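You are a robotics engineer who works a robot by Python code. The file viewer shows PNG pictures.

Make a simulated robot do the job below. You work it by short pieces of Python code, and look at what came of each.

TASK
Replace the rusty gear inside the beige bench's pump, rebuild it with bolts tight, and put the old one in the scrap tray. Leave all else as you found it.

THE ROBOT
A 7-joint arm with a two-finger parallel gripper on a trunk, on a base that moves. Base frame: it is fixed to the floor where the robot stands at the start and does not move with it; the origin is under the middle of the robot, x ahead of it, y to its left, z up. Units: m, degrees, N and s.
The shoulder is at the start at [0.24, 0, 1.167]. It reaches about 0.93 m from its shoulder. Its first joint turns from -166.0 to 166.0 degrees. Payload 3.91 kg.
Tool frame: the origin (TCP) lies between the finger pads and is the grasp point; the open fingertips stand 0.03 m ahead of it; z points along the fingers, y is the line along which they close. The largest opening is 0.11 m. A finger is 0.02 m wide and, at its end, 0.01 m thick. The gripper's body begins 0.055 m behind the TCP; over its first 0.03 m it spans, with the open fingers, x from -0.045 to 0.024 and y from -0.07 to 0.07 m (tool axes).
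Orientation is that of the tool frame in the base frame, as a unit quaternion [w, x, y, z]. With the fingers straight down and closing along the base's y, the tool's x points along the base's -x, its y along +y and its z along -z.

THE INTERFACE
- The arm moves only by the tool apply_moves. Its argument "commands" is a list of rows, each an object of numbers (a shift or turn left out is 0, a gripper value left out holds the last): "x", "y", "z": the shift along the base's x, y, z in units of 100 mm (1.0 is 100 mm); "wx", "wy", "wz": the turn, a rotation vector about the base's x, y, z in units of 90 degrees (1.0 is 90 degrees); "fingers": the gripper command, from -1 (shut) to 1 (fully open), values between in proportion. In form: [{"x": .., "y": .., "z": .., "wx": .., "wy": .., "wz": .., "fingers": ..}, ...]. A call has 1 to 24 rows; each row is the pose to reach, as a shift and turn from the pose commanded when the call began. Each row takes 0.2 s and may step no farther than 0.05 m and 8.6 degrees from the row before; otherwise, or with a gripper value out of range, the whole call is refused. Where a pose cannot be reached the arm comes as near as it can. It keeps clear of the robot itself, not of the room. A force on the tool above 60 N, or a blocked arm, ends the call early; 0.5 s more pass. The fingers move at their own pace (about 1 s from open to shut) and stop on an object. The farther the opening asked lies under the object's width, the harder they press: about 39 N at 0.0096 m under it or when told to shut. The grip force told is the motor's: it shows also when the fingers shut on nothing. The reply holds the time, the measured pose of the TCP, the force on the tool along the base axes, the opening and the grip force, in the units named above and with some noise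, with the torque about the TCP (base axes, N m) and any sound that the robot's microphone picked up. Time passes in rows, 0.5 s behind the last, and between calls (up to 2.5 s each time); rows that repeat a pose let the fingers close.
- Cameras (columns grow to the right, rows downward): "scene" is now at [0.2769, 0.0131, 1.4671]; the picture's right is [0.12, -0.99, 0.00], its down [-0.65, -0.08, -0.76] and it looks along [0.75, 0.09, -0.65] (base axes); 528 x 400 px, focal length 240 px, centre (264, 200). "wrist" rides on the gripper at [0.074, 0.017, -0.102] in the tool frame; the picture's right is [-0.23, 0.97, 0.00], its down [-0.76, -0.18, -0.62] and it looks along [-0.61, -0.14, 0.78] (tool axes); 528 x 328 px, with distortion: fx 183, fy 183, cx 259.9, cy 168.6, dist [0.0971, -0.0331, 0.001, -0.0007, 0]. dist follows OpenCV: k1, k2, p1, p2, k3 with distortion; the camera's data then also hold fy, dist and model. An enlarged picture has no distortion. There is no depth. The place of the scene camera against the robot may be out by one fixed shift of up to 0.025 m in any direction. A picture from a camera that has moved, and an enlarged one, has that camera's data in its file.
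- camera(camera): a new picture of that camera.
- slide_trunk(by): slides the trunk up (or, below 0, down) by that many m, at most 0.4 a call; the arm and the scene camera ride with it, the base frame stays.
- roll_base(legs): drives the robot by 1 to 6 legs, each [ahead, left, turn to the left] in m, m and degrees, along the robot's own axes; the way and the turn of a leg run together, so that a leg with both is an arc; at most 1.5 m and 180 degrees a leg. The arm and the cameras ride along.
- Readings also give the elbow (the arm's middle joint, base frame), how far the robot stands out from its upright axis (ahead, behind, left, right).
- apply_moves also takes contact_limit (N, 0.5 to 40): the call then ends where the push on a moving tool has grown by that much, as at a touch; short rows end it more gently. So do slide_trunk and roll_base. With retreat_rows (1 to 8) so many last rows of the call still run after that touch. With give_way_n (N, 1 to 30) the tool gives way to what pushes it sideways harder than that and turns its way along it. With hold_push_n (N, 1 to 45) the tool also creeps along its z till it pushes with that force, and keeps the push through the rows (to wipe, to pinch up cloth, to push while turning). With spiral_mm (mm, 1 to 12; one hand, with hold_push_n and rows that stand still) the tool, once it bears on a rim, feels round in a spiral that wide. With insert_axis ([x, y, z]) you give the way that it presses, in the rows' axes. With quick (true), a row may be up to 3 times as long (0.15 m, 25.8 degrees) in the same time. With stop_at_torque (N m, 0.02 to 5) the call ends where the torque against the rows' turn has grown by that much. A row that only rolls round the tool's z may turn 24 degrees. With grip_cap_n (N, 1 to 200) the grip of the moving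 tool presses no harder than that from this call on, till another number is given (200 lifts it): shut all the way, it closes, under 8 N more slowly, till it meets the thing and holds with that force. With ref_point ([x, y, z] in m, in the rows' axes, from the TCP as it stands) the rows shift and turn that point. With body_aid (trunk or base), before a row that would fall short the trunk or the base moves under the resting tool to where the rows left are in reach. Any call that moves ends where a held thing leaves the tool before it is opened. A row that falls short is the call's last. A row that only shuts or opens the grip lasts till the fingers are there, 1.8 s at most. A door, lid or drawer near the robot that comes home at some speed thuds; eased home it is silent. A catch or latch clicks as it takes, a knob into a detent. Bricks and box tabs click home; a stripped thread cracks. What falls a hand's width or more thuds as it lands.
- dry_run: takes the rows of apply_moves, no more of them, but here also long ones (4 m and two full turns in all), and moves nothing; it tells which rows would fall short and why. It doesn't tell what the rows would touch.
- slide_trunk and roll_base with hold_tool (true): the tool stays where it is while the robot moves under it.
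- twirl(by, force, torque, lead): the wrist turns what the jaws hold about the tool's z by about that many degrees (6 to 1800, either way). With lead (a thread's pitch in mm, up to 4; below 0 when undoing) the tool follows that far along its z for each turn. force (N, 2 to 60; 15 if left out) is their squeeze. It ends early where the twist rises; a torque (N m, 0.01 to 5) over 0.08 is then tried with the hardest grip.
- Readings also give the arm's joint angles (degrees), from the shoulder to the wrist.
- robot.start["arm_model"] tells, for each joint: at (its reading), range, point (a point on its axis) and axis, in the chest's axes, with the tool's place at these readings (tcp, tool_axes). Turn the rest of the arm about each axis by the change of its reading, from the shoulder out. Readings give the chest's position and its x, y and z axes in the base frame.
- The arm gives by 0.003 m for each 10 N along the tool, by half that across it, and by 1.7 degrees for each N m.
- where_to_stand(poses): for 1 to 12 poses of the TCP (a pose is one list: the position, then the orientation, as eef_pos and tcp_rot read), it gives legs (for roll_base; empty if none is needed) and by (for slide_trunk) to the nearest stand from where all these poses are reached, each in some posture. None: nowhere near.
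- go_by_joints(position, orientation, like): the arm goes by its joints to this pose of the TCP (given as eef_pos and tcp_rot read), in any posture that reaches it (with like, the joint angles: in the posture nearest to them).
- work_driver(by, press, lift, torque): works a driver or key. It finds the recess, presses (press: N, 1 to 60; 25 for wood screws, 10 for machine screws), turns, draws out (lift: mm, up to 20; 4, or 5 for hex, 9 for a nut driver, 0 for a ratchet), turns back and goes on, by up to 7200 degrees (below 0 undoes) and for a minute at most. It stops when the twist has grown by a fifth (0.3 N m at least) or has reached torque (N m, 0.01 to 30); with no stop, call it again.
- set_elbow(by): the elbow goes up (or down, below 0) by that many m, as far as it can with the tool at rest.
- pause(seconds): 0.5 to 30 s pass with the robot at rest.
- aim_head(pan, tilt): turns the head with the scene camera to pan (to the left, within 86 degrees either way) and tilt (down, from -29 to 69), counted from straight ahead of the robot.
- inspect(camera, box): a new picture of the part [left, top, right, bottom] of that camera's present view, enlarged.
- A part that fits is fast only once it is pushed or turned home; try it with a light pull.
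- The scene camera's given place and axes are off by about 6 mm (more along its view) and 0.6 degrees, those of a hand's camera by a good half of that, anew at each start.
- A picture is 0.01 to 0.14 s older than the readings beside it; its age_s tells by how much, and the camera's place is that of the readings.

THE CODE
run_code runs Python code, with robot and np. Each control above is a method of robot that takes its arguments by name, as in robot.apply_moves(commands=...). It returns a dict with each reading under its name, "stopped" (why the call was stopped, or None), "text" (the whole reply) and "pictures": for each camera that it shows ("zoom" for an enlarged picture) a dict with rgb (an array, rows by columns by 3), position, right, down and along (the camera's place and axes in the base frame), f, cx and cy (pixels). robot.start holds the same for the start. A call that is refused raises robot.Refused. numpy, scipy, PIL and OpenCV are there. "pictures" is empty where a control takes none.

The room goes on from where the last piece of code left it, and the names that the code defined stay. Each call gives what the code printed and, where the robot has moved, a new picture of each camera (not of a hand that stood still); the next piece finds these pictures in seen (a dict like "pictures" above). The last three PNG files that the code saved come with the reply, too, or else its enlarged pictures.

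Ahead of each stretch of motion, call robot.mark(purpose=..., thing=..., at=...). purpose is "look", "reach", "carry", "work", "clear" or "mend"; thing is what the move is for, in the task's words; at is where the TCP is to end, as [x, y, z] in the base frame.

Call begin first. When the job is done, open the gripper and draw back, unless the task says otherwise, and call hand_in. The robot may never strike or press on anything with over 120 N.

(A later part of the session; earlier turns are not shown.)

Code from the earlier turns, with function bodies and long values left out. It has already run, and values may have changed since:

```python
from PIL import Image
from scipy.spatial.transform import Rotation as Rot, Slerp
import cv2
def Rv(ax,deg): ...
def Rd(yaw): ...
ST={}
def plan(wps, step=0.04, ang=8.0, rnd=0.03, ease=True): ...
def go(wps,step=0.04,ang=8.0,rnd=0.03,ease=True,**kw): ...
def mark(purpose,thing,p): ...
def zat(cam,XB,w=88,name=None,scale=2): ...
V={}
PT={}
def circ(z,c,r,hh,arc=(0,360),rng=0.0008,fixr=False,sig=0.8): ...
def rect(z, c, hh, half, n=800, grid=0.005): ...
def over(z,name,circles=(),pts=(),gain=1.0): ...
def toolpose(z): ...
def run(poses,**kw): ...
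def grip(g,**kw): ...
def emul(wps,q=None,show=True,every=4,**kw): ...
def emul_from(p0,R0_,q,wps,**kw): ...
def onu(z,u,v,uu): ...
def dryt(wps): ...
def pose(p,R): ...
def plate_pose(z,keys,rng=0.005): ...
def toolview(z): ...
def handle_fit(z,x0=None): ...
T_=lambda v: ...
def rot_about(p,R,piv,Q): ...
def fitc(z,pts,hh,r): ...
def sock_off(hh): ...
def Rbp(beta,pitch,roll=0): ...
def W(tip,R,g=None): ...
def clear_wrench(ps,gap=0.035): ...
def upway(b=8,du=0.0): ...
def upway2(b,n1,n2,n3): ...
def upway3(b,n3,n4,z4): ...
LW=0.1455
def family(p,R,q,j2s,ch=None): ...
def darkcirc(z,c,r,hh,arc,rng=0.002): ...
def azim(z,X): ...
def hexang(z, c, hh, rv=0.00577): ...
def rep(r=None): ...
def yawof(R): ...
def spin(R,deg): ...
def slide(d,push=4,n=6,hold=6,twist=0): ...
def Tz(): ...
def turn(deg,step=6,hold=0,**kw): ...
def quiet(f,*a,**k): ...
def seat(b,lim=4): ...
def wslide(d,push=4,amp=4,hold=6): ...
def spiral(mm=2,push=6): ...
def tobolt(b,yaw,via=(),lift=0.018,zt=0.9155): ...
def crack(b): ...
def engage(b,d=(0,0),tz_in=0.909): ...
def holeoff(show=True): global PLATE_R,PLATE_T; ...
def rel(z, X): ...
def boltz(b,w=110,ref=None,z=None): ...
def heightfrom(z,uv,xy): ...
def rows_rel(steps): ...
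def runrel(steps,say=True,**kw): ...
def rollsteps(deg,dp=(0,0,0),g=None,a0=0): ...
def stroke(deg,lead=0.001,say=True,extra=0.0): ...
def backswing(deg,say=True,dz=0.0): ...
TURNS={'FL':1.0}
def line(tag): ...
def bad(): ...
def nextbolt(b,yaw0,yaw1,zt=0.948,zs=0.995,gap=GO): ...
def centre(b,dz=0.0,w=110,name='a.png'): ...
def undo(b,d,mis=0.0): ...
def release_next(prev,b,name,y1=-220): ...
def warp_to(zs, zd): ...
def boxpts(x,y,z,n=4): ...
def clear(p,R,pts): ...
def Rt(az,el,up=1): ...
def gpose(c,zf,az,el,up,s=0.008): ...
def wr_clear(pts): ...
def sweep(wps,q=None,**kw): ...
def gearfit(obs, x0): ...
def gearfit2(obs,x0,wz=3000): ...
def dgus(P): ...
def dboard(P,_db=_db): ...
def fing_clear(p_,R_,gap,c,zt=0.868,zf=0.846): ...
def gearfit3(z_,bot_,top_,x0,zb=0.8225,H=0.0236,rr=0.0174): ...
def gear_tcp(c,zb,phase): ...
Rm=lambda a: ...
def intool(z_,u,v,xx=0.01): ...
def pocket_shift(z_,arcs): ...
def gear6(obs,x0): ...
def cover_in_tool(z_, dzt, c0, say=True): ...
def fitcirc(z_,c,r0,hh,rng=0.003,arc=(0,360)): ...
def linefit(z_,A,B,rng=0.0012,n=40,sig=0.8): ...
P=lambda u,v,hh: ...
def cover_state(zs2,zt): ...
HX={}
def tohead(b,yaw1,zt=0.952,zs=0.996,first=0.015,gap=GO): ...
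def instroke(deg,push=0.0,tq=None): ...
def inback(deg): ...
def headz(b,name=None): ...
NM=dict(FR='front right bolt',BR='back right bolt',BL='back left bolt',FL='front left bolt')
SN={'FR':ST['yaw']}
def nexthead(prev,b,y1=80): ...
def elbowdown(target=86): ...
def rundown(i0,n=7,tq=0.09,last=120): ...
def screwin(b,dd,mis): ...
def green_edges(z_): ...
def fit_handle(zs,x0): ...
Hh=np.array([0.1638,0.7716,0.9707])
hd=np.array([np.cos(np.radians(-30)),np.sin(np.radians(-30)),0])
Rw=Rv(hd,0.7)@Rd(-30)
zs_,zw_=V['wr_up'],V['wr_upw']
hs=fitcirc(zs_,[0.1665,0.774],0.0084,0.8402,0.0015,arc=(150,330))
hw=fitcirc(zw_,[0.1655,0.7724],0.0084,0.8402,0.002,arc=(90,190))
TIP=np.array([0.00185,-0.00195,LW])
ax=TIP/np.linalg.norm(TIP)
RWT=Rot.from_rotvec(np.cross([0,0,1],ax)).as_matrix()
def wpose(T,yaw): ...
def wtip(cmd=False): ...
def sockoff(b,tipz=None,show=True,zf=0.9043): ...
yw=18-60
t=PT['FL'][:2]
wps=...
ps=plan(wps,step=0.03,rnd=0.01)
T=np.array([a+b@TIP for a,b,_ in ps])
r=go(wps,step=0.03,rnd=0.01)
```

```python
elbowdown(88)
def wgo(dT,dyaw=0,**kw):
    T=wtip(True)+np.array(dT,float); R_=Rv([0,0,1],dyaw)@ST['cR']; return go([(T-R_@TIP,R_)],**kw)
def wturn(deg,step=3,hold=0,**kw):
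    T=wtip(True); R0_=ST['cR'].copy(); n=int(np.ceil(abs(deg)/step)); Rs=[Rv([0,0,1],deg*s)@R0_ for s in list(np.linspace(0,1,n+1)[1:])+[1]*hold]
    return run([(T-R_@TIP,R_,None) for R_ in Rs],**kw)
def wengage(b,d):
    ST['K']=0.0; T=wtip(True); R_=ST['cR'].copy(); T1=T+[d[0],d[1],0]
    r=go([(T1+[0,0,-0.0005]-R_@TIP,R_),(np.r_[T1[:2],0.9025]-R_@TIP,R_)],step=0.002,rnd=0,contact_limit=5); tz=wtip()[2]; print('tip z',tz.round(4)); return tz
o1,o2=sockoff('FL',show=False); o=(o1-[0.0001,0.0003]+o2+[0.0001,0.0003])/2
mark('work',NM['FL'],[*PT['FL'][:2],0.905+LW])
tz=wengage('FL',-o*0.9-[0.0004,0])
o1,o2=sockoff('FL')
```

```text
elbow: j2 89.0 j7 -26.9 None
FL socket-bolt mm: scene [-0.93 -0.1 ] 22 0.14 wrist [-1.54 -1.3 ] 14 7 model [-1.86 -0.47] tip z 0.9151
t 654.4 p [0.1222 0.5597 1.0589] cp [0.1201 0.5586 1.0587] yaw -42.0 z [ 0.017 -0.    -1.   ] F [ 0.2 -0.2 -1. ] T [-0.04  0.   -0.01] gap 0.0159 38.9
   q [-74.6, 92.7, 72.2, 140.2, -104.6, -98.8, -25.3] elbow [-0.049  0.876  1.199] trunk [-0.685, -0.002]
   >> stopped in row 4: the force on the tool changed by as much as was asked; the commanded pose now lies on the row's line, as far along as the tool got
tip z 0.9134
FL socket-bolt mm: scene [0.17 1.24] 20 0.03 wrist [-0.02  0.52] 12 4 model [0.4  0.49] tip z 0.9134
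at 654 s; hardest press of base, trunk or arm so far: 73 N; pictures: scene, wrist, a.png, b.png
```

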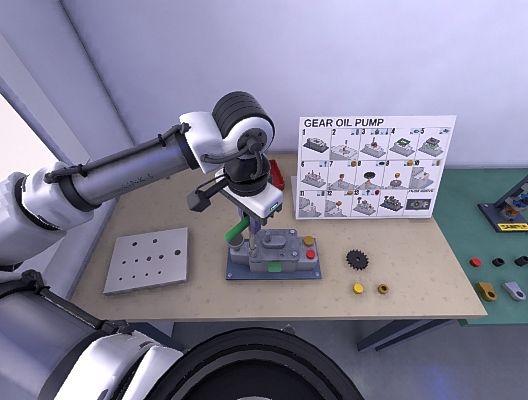

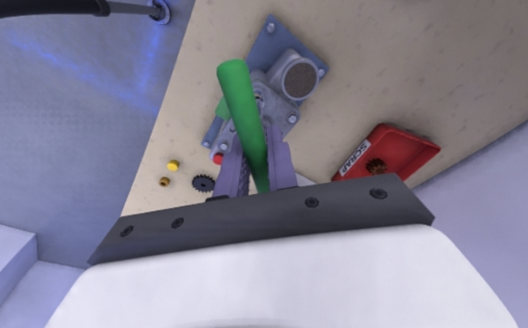

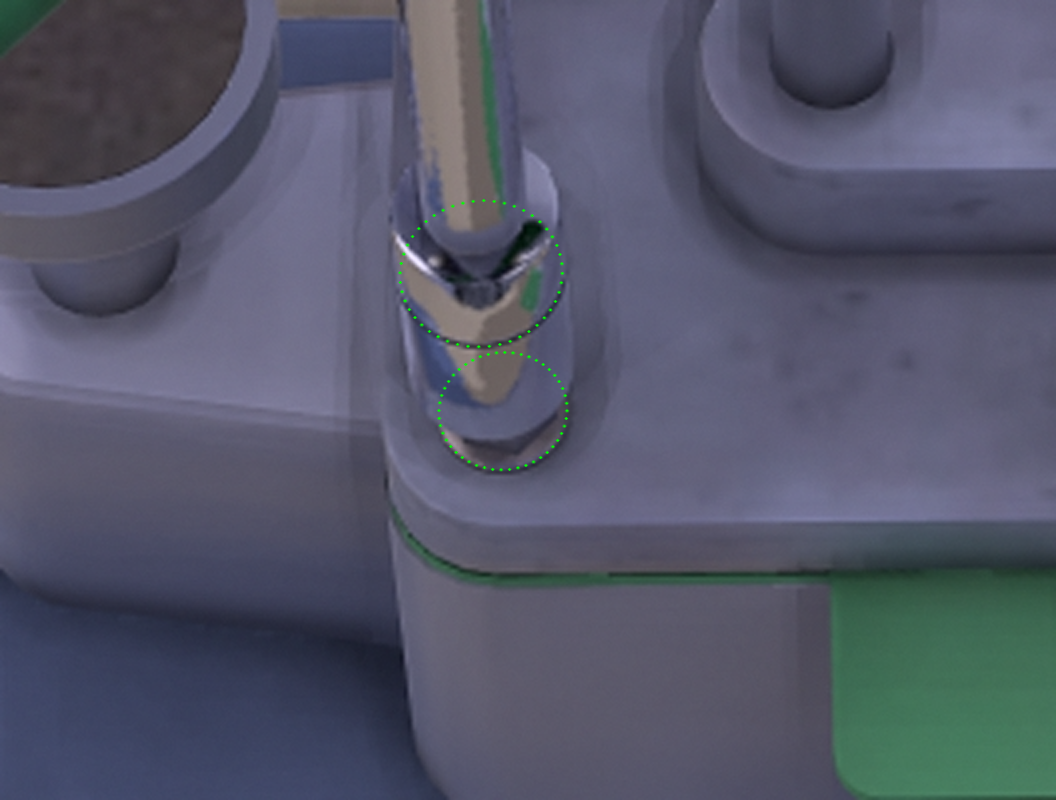

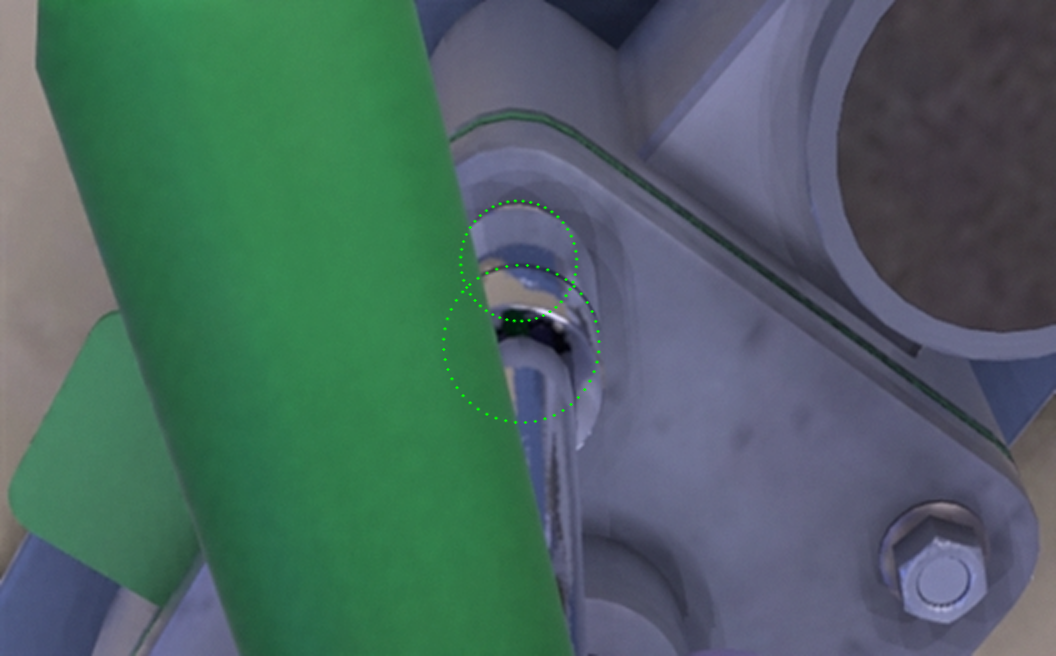

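```python
def wslideon(o,extra=0.0013,tw=0):
    L_=np.linalg.norm(o); r=slide(-o/L_*(L_+extra),push=3,n=8,hold=7,twist=tw); tz=wtip()[2]; print('tip z',tz.round(4)); return tz
o=(o1+o2)/2
tz=wslideon(o)
o1,o2=sockoff('FL')
```

```text
t 657.5 p [0.1223 0.5583 1.0579] cp [0.1223 0.5583 1.0579] yaw -42.0 z [ 0.017  0.    -1.   ] F [0.2 0.6 3.2] T [ 0.02 -0.05  0.02] gap 0.0159 39.1
   q [-74.2, 92.6, 72.5, 140.3, -104.3, -98.7, -25.7] elbow [-0.045  0.874  1.196] trunk [-0.685, -0.002]
   >> mean force: [0.33, 0.34, 1.5]
tip z 0.9124
FL socket-bolt mm: scene [ 0.4  -0.43] 19 0.03 wrist [ 0.4  -0.87] 13 9 model [ 0.39 -0.9 ] tip z 0.9124
at 658 s; hardest press of base, trunk or arm so far: 73 N; pictures: scene, wrist, a.png, b.png
```

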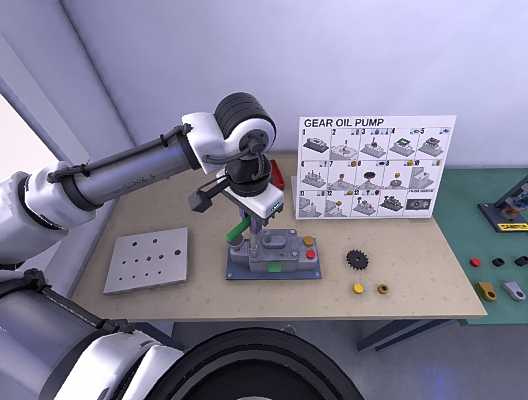

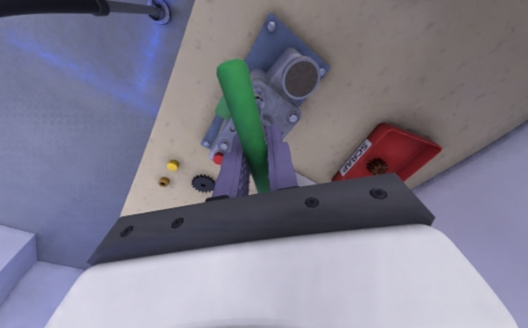

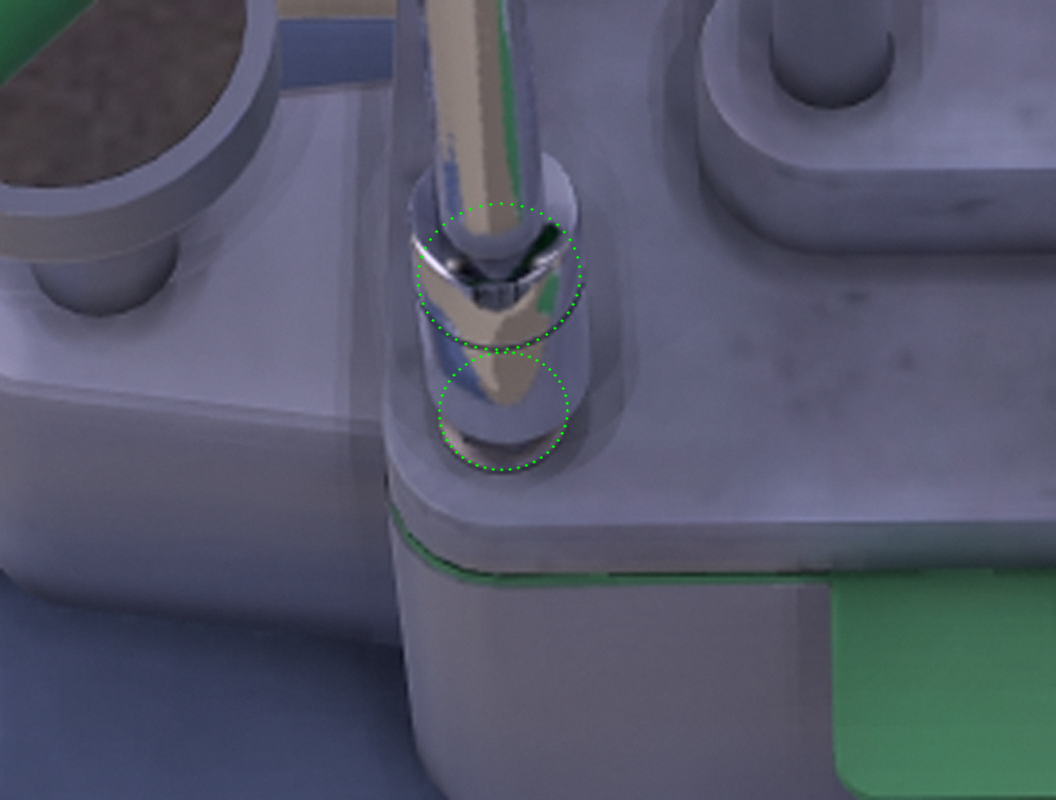

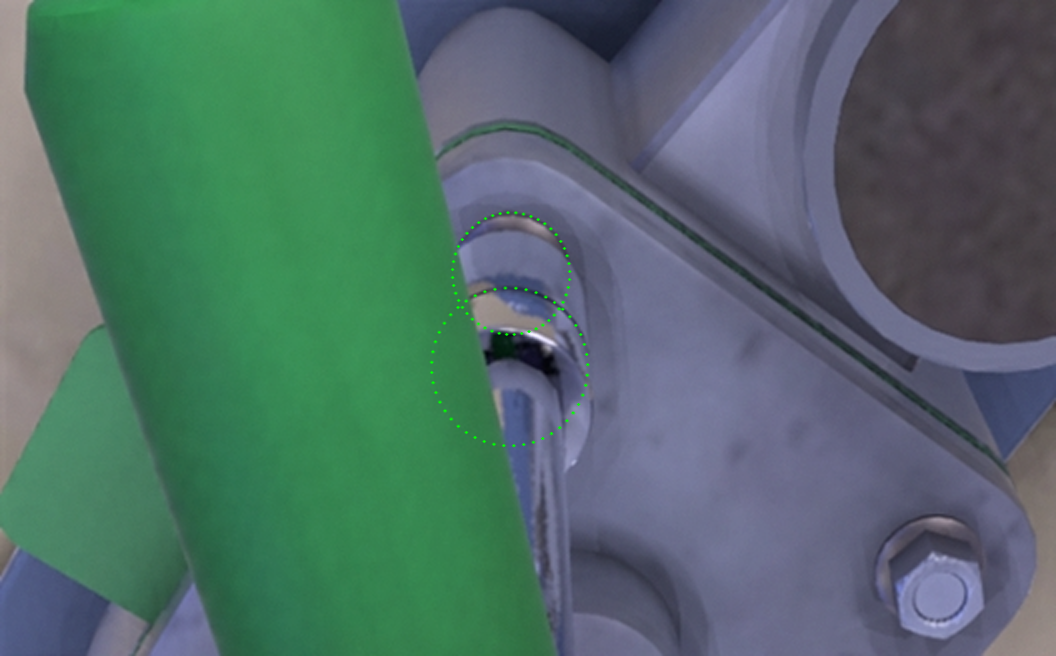

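```python
o=(o1+o2)/2
r=wslide(-o*1.35,push=3.5,amp=5,hold=6); print('tip z',wtip()[2])
o1,o2=sockoff('FL')
```

```text
t 660.1 p [0.1215 0.5588 1.058 ] cp [0.1215 0.5588 1.058 ] yaw -42.1 z [ 0.021 -0.    -1.   ] F [-0.1 -0.3  3.7] T [ 0.02 -0.   -0.05] gap 0.0159 39.4
   q [-74.2, 92.1, 72.2, 140.5, -104.1, -99.1, -25.7] elbow [-0.045  0.873  1.195] trunk [-0.685, -0.002]
   >> mean force: [-0.14, -0.21, 1.88]
tip z 0.9124902173823829
FL socket-bolt mm: scene [-0.24 -0.15] 20 0.03 wrist [-0.15 -0.6 ] 13 8 model [ 0.2  -0.46] tip z 0.9125
at 660 s; hardest press of base, trunk or arm so far: 73 N; pictures: scene, wrist, a.png, b.png
```

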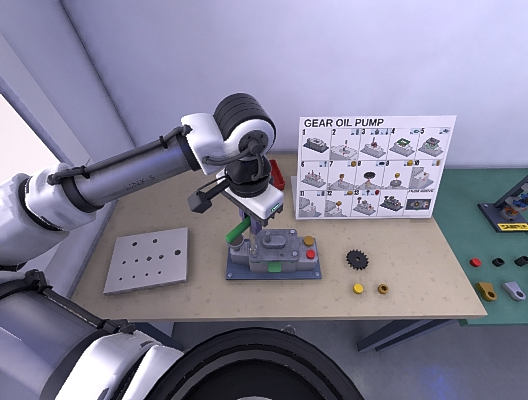

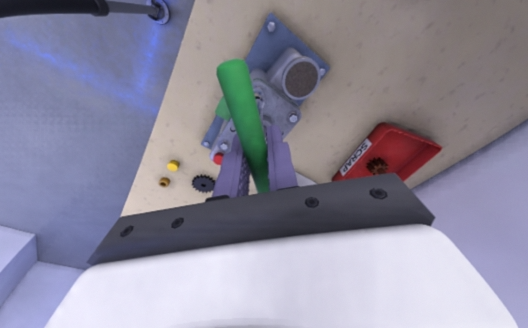

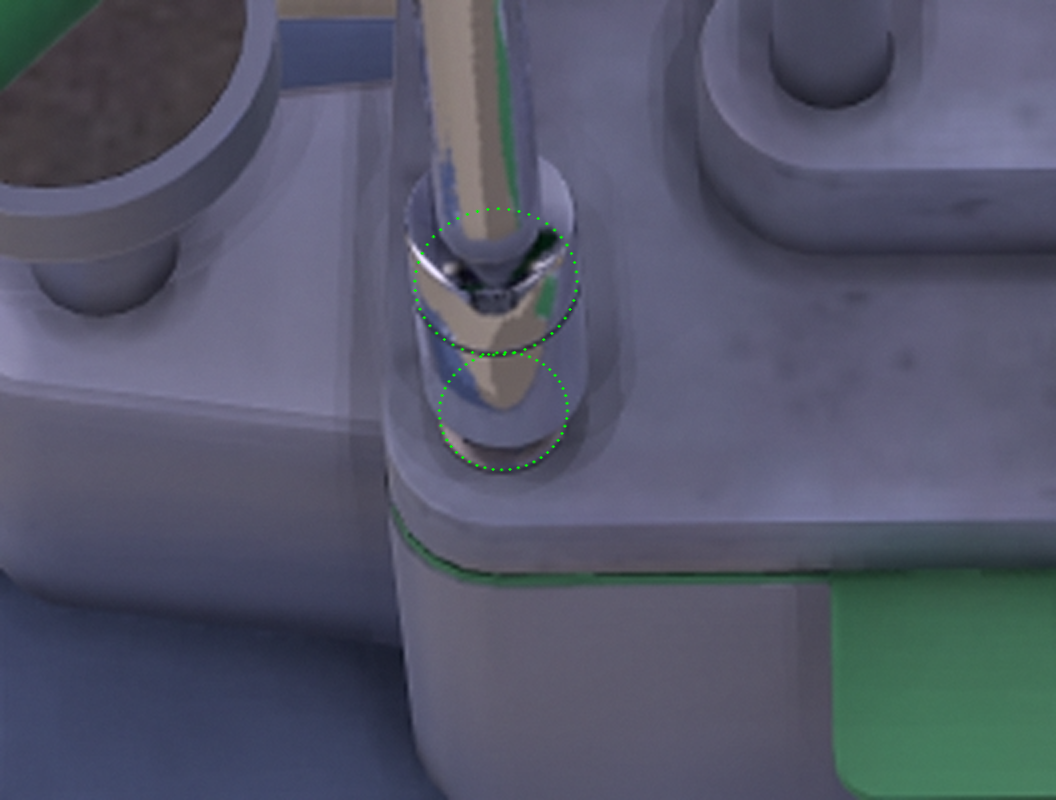

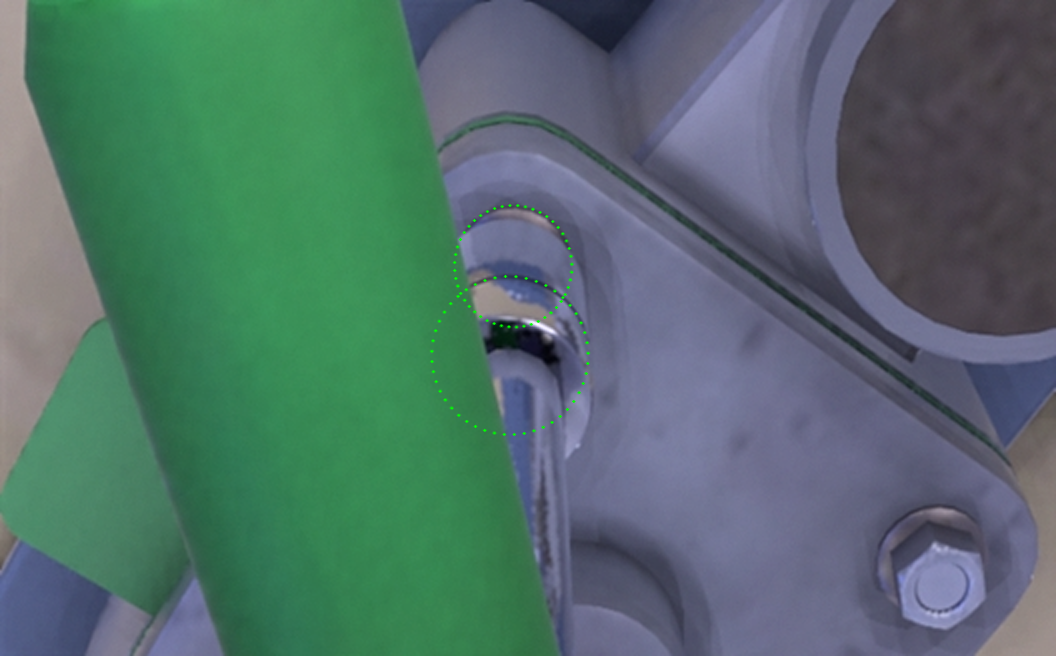

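```python
zb=zat('wrist',PT['BL'],88); print('BL wrist',hexang(zb,PT['BL'],0.9107))
zs=zat('scene',PT['BL'],44); print('BL scene',hexang(zs,PT['BL']+[0.001,0.001,0],0.9107))
ims=[rect(zb,PT['BL'],0.9107,0.012,n=500),rect(zs,PT['BL']+[0.001,0.001,0],0.9107,0.012,n=500)]
zf=V['fr5']
zl=zat('scene',PT['FL'],44)
ims2=[rect(zl,PT['FL']+[0.001,0.001,0],0.9052,0.012,n=500),rect(zat('scene',PT['FR'],44),PT['FR']+[0.001,0.001,0],0.9107,0.012,n=500)]
Image.fromarray(np.clip(np.vstack([np.hstack(ims),np.hstack(ims2)])*1.4,0,255).astype(np.uint8)).save('a.png')
```

```text
BL wrist (np.float64(20.0), array([0.1839, 0.559 ]), np.float64(6.027464571780759))
BL scene (np.float64(12.0), array([0.1835, 0.562 ]), np.float64(1.9894987496317298))
at 660 s; hardest press of base, trunk or arm so far: 73 N; pictures: a.png
```

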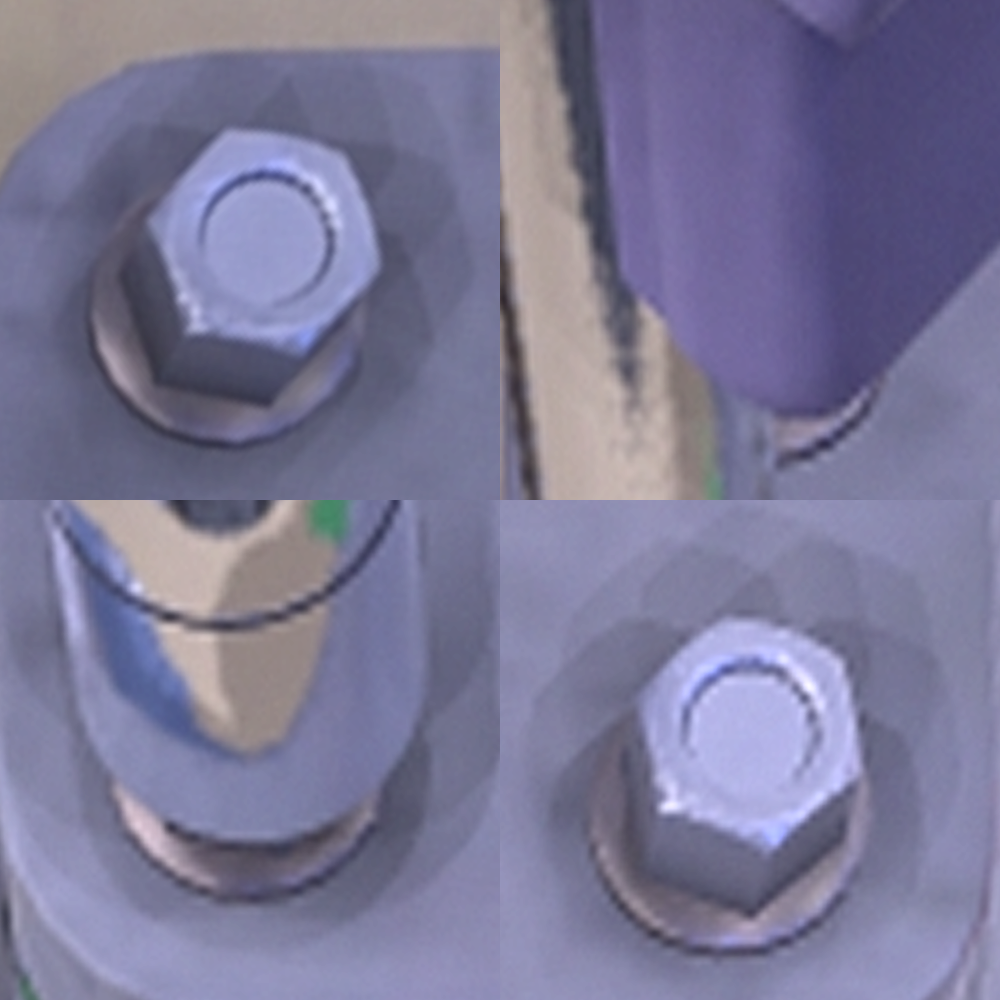

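```python
def wslide2(d,push=3.5,amp=3,hold=5):
    T=wtip(True); R0_=ST['cR'].copy(); d=np.r_[d,0]
    tw=[0.6,-0.6,1,-1,0.6,-0.6,0]+[0]*hold; ss=[0.15,0.3,0.45,0.6,0.75,0.9,1]+[1]*hold
    Rs=[Rv([0,0,1],amp*t_)@R0_ for t_ in tw]
    r=run([(T+d*s-R_@TIP,R_,None) for s,R_ in zip(ss,Rs)],hold_push_n=push,insert_axis=[0,0,-1]); tz=wtip()[2]; print('tip z',tz.round(4)); return tz
tz=wslide2([0.0003,0.0007])
o1,o2=sockoff('FL')
```

```text
t 663.0 p [0.1216 0.5592 1.0582] cp [0.1216 0.5592 1.0582] yaw -42.0 z [ 0.02 -0.   -1.  ] F [ 0.3 -0.4  2.8] T [-0.04 -0.07  0.  ] gap 0.0159 38.9
   q [-74.2, 91.7, 72.1, 140.4, -104.0, -99.6, -25.7] elbow [-0.047  0.875  1.191] trunk [-0.685, -0.002]
   >> mean force: [-0.15, -0.23, 1.65]
tip z 0.9126
FL socket-bolt mm: scene [-0.3   0.38] 20 0.04 wrist [-0.03 -0.01] 13 7 model [ 0.16 -0.08] tip z 0.9126
at 663 s; hardest press of base, trunk or arm so far: 73 N; pictures: scene, wrist, a.png, b.png
```

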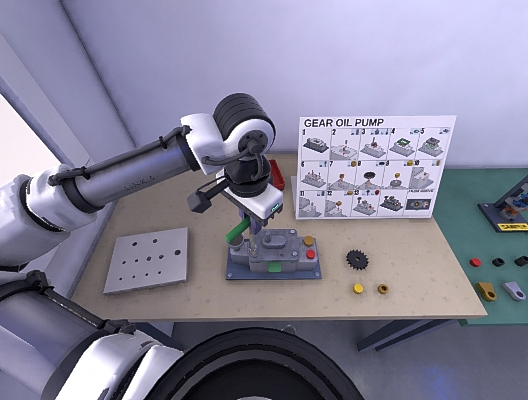

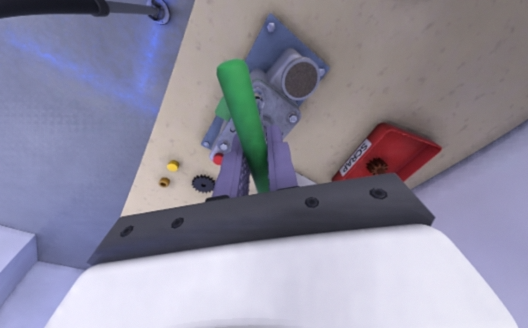

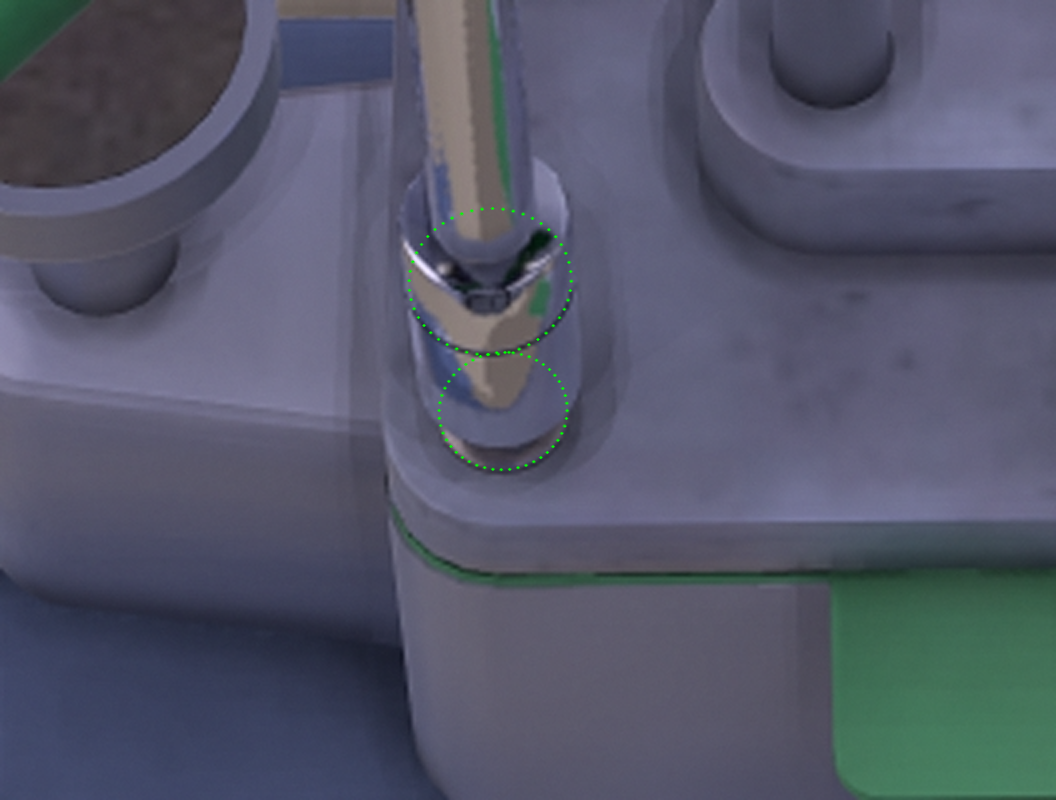

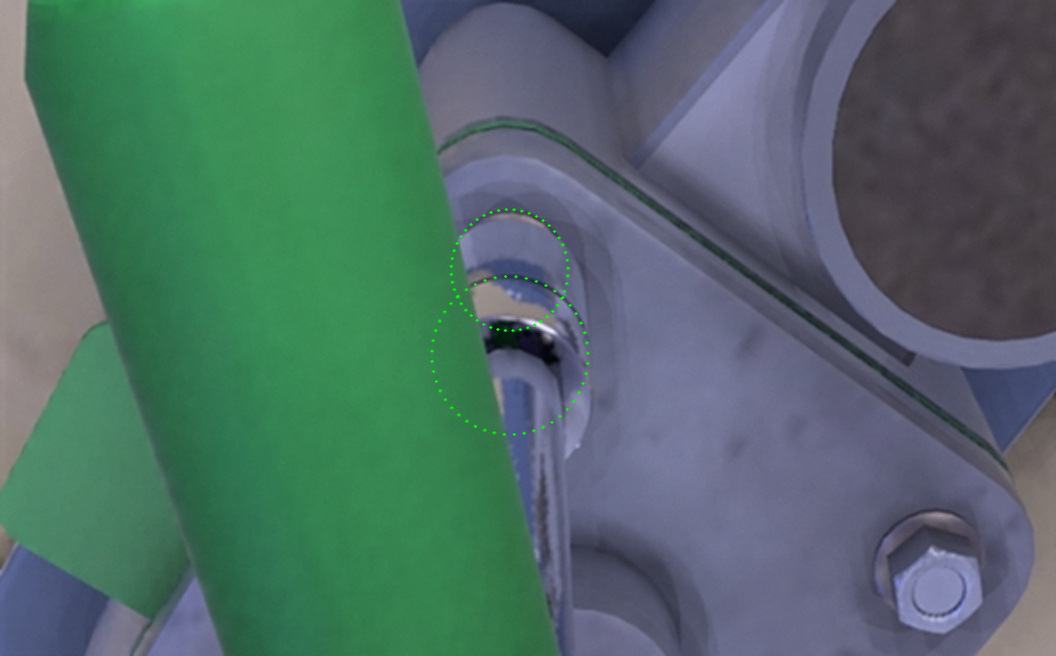

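```python
r=spiral(1.5,6); print('tip z',wtip()[2])
o1,o2=sockoff('FL')
```

```text
t 665.6 p [0.1218 0.5591 1.0505] cp [0.1218 0.5591 1.0505] yaw -42.1 z [ 0.025 -0.    -1.   ] F [ 0.6 -0.4 -0.4] T [ 0.02 -0.    0.  ] gap 0.0159 38.7
   q [-74.4, 91.0, 73.1, 141.1, -102.6, -99.2, -25.8] elbow [-0.052  0.873  1.189] trunk [-0.685, -0.003]
   >> mean force: [0.19, -0.47, 1.91]
   >> the tool went since the first touch: [-0.0005, 0.0005, -0.0071]
   >> stopped in row 2: it sank and bears again, or is held from two sides; the commanded pose is now the measured one
tip z 0.9049540227028617
FL socket-bolt mm: scene [0.56 0.18] 20 0.14 wrist [ 0.53 -1.23] 11 2 model [ 1.09 -0.17] tip z 0.905
at 666 s; hardest press of base, trunk or arm so far: 73 N; pictures: scene, wrist, a.png, b.png
```

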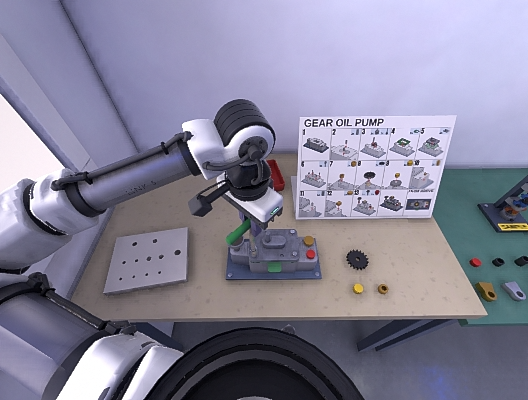

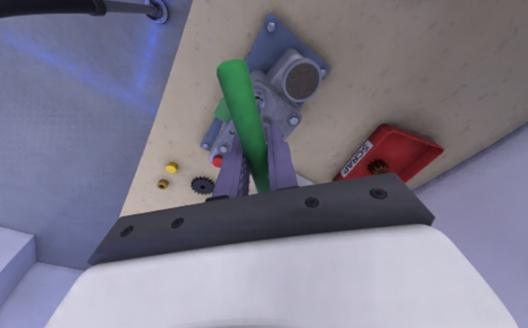

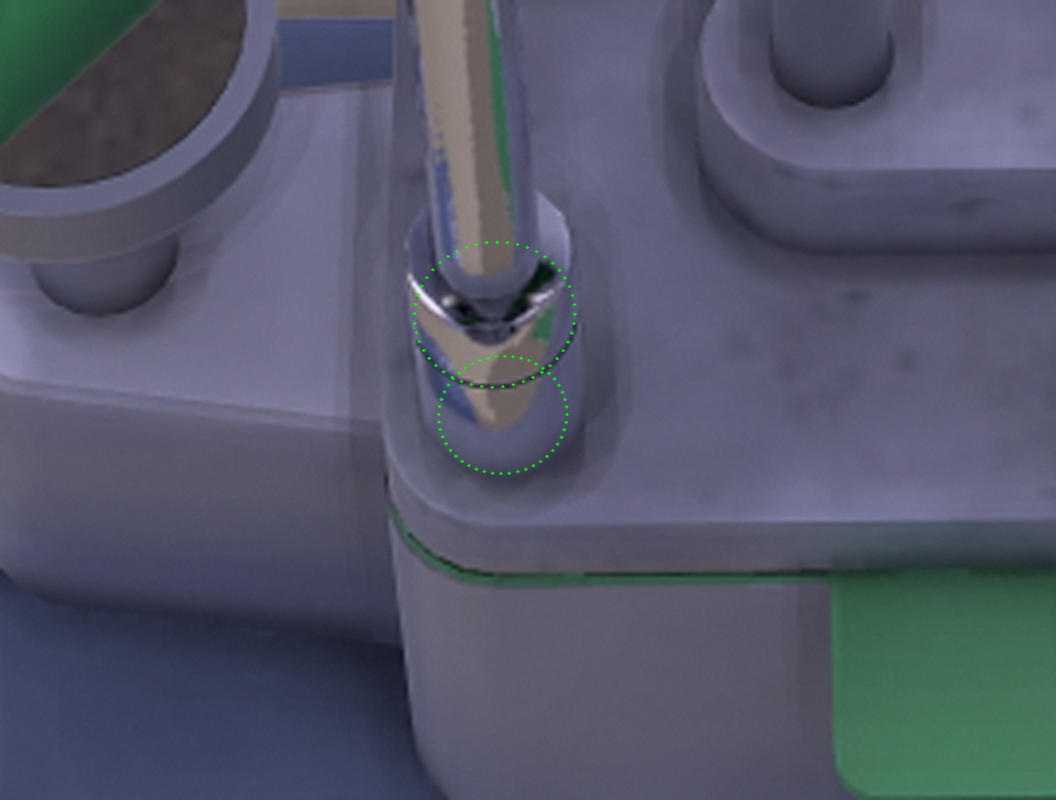

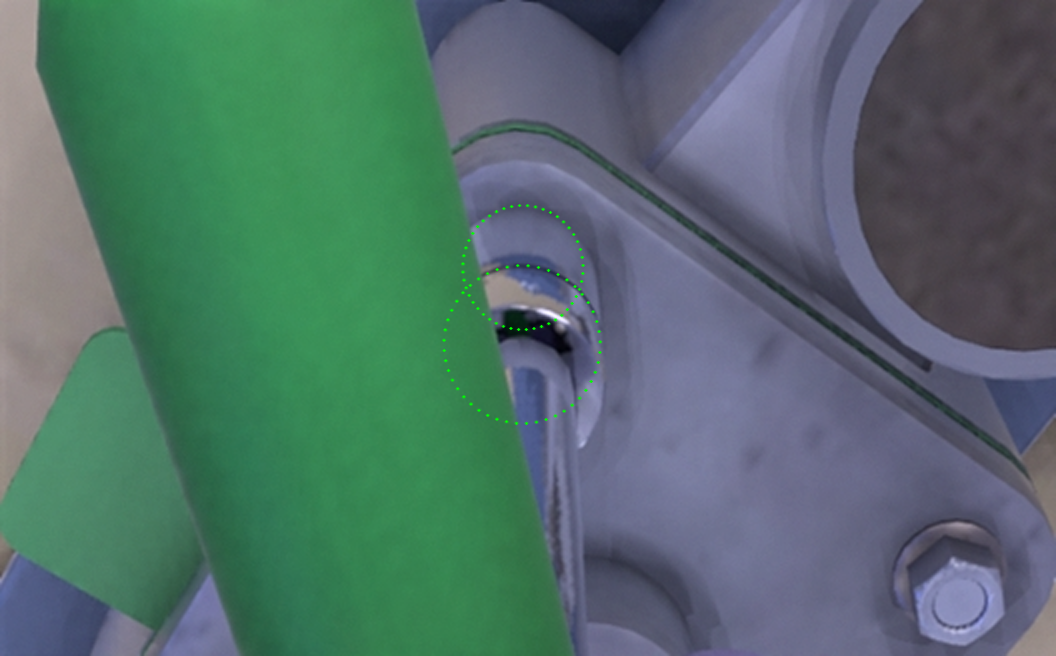

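```python
ST['K']=0.25
def tq_mean():
    return Tz()
y0=yawof(ST['R'])
r=quiet(wturn,-14,step=2,hold=2); print('turned',round(y0-yawof(ST['R']),1),'Tz',Tz(),'F',r['force'],r['stopped'],[l for l in r['text'].split('\n') if 'heard' in l or 'sound' in l])
if Tz()<0.3:
    r=quiet(wturn,-8,step=2,hold=2); print('turned',round(y0-yawof(ST['R']),1),'Tz',Tz(),'F',r['force'],r['stopped'],[l for l in r['text'].split('\n') if 'heard' in l or 'sound' in l])
```

```text
turned 13.8 Tz 0.18 F [-0.6, 0.4, -2.9] None []
turned 21.8 Tz 0.25 F [-0.4, -0.7, -2.5] None []
at 669 s; hardest press of base, trunk or arm so far: 73 N; pictures: scene, wrist
```

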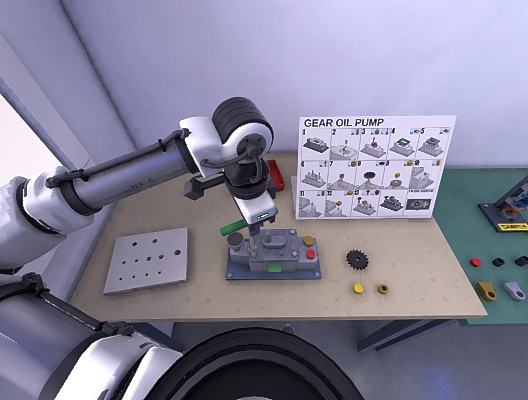

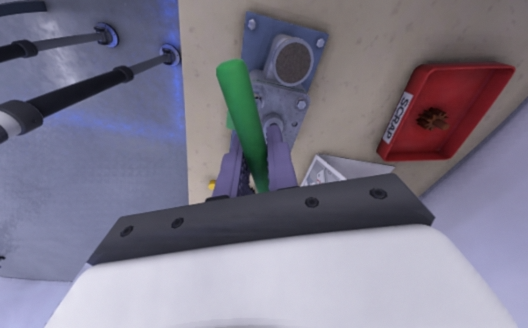

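```python
r=robot.camera(camera='wrist'); print([k for k in r.keys()]); print(r['text'][:600])
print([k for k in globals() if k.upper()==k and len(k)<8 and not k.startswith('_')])
print(ST.get('log') and len(ST['log']))
```

```text
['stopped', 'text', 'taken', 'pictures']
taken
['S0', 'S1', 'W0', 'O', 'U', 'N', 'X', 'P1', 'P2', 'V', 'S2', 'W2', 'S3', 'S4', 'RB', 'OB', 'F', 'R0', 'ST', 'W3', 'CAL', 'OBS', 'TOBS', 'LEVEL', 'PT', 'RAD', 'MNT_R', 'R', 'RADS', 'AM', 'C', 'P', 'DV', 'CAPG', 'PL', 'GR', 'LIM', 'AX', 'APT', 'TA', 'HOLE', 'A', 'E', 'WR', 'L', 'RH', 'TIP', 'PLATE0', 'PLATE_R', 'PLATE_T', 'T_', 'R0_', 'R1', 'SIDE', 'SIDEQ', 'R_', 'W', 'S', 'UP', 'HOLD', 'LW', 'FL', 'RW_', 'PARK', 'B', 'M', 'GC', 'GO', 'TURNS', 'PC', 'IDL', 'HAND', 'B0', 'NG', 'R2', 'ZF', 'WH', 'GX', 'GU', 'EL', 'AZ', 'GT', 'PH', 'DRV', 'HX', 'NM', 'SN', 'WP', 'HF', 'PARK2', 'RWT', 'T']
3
at 669 s; hardest press of base, trunk or arm so far: 73 N; pictures: none, as the robot has not moved
```

```python
print(TURNS)
y1=yawof(ST['R'])
for d_ in (8,4):
    r=quiet(wturn,d_,step=2,hold=1); print('back',round(yawof(ST['R'])-y1,1),'Tz',Tz(),'F',r['force'],r['stopped'])
    if Tz()<-0.15: break
```

```text
{'FL': 4.333333333333334}
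back 7.6 Tz -0.06 F [1.0, -1.5, 4.1] None
back 11.2 Tz -0.2 F [0.7, -2.5, 4.9] None
at 671 s; hardest press of base, trunk or arm so far: 73 N; pictures: scene, wrist
```

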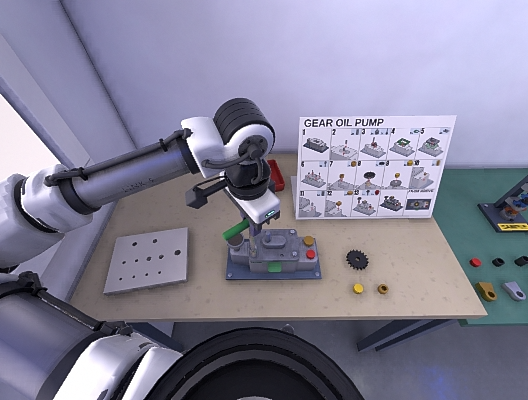

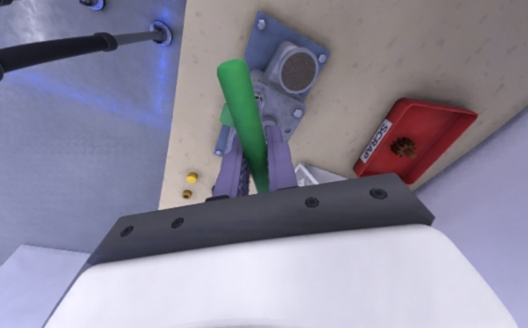

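```python
ks=['s17','w17','s18','w19','s19','w20','s20','s21','w21','s22','s23','w23','w30','s30','w31','w32','w33','w34','w35','w36']
for k in ks:
    z=V[k]; print(k,z['tcp'].round(4),round(yawof(z['R']),1),round(z['f']))
ims=[cv2.resize(V[k]['rgb'],(352,250)) for k in ['s19','s20','s21','w21','s22','s23','w23','s30','w31']]
Image.fromarray(np.vstack([np.hstack(ims[i:i+3]) for i in (0,3,6)])).save('a.png')
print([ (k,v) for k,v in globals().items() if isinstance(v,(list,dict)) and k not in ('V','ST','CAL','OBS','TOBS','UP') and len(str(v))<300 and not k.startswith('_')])
```

```text
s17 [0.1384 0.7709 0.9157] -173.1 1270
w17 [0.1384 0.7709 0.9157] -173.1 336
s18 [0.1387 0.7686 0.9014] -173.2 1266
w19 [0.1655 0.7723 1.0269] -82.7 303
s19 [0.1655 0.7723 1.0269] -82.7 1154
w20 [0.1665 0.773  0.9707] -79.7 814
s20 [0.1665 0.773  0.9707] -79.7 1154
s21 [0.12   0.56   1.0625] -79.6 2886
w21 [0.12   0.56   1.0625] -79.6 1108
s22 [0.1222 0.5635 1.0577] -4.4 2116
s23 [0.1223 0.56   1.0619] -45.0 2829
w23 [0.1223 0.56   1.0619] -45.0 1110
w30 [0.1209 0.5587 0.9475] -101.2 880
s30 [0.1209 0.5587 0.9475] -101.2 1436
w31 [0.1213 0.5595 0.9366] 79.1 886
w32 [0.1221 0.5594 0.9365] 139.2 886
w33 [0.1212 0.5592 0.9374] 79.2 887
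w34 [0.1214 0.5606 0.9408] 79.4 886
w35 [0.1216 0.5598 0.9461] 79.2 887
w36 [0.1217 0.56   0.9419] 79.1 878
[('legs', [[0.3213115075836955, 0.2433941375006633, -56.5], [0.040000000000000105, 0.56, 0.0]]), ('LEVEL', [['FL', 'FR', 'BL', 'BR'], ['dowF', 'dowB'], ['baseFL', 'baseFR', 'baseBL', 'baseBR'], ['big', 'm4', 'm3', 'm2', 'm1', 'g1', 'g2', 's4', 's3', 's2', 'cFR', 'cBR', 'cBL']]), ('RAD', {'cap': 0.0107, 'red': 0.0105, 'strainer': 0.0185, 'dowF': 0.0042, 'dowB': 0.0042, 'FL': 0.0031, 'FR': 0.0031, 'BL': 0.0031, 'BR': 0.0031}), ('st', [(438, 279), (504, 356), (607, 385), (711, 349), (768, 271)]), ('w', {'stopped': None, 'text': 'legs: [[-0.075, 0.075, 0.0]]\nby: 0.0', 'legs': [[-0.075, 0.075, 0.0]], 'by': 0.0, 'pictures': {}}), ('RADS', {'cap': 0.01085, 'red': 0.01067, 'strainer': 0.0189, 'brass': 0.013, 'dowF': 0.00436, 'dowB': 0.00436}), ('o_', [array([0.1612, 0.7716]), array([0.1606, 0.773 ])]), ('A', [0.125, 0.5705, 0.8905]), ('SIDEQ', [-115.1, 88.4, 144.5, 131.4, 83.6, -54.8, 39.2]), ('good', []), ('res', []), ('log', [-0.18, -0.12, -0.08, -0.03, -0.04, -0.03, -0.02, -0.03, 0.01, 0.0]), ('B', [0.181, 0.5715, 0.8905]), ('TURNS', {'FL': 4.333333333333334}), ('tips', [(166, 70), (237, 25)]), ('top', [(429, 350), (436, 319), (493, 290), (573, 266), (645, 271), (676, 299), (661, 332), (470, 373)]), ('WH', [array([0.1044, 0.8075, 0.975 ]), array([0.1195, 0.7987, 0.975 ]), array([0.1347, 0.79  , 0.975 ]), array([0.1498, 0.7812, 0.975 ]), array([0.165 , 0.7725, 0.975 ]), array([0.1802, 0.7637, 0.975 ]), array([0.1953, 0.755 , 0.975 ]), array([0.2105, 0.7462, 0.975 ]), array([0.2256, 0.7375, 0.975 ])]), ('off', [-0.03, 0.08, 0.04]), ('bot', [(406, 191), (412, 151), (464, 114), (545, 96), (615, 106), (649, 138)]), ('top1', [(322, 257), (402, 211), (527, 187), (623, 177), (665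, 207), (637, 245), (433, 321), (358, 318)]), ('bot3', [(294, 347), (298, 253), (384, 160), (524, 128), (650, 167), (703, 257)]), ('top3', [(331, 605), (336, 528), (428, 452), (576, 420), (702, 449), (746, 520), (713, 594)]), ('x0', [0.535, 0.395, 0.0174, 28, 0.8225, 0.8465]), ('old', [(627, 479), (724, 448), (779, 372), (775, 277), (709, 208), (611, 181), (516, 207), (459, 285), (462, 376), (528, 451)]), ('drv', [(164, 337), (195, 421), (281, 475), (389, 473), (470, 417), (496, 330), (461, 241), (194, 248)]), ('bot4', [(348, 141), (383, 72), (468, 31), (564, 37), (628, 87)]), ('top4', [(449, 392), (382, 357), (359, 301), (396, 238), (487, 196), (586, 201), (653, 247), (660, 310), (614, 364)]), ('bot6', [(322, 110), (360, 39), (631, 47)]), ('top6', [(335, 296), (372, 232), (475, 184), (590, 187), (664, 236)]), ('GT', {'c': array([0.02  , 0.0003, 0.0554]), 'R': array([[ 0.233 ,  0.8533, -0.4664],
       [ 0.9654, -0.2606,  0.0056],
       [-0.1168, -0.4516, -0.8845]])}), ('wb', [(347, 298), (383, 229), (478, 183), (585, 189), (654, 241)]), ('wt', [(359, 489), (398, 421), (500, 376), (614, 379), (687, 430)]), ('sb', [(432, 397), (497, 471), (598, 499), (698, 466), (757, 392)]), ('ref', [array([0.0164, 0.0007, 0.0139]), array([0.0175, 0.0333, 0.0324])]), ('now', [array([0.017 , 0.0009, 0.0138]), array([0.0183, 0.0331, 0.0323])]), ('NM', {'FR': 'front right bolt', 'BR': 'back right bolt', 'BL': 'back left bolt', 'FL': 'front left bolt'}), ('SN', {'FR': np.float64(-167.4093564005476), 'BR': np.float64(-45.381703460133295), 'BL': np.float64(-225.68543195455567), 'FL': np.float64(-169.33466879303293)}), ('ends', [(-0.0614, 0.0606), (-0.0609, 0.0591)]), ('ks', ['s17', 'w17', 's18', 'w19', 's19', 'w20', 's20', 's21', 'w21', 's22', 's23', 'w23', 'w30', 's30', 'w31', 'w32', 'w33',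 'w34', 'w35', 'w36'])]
at 671 s; hardest press of base, trunk or arm so far: 73 N; pictures: a.png
```

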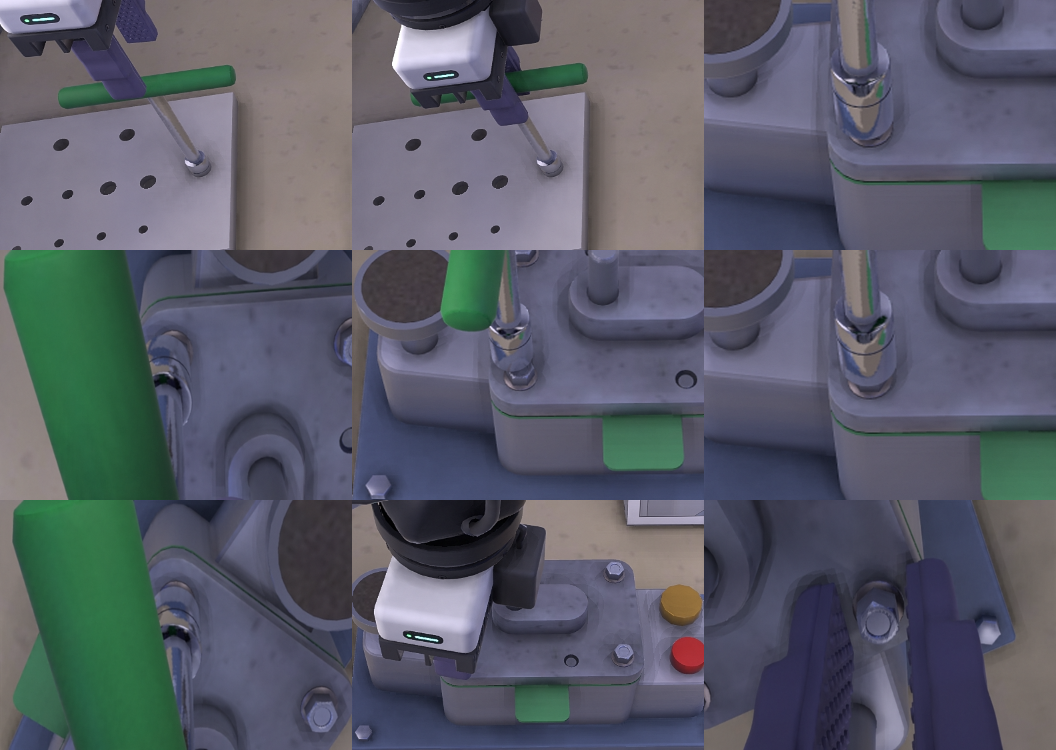

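```python
z=V['s22']; print(hexang(z,PT['FL']+[0.001,0.001,0],0.9107))
z0=V['s_pump']; z0.setdefault('cam','scene')
z30=V['s30']
for b in ('FR','BR'): print(b,'after cracking',hexang(z30,PT[b]+[0.001,0.001,0],0.9107))
print('FL after cracking',hexang(V['w30'],PT['FL'],0.9107))
ims=[rect(z,PT['FL']+[0.001,0.001,0],0.9107,0.012,n=500),rect(V['w3_f'],PT['FL'],0.9107,0.012,n=500)]
Image.fromarray(np.clip(np.hstack(ims)*1.4,0,255).astype(np.uint8)).save('a.png')
```

```text
(np.float64(33.0), array([0.1232, 0.5602]), np.float64(2.8106473803498564))
FR after cracking (np.float64(20.0), array([0.1247, 0.4622]), np.float64(5.927817744209048))
BR after cracking (np.float64(20.0), array([0.1869, 0.4628]), np.float64(5.783883968773))
FL after cracking (np.float64(21.0), array([0.121 , 0.5588]), np.float64(4.87303812775732))
at 671 s; hardest press of base, trunk or arm so far: 73 N; pictures: a.png
```

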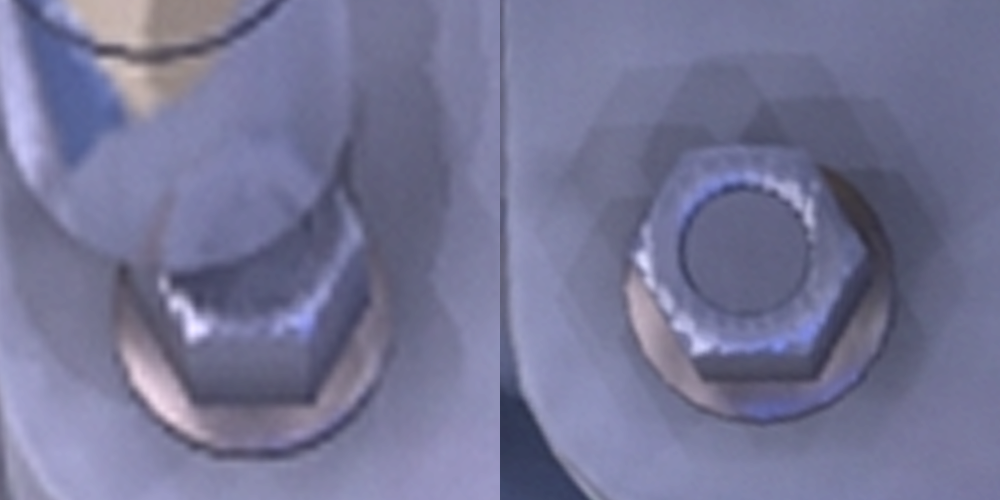

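```python
def heard(r): return [l for l in r['text'].split('\n') if 'hear' in l or 'sound' in l or 'crack' in l]
r=quiet(wturn,-21,step=2.5,hold=2); print('turned',round(y0-yawof(ST['R']),1),'Tz',Tz(),'F',r['force'],r['stopped'],heard(r))
TQ={'FL':Tz()}
```

```text
turned 30.0 Tz 0.48 F [-1.2, -0.8, -0.6] None []
at 674 s; hardest press of base, trunk or arm so far: 73 N; pictures: scene, wrist
```

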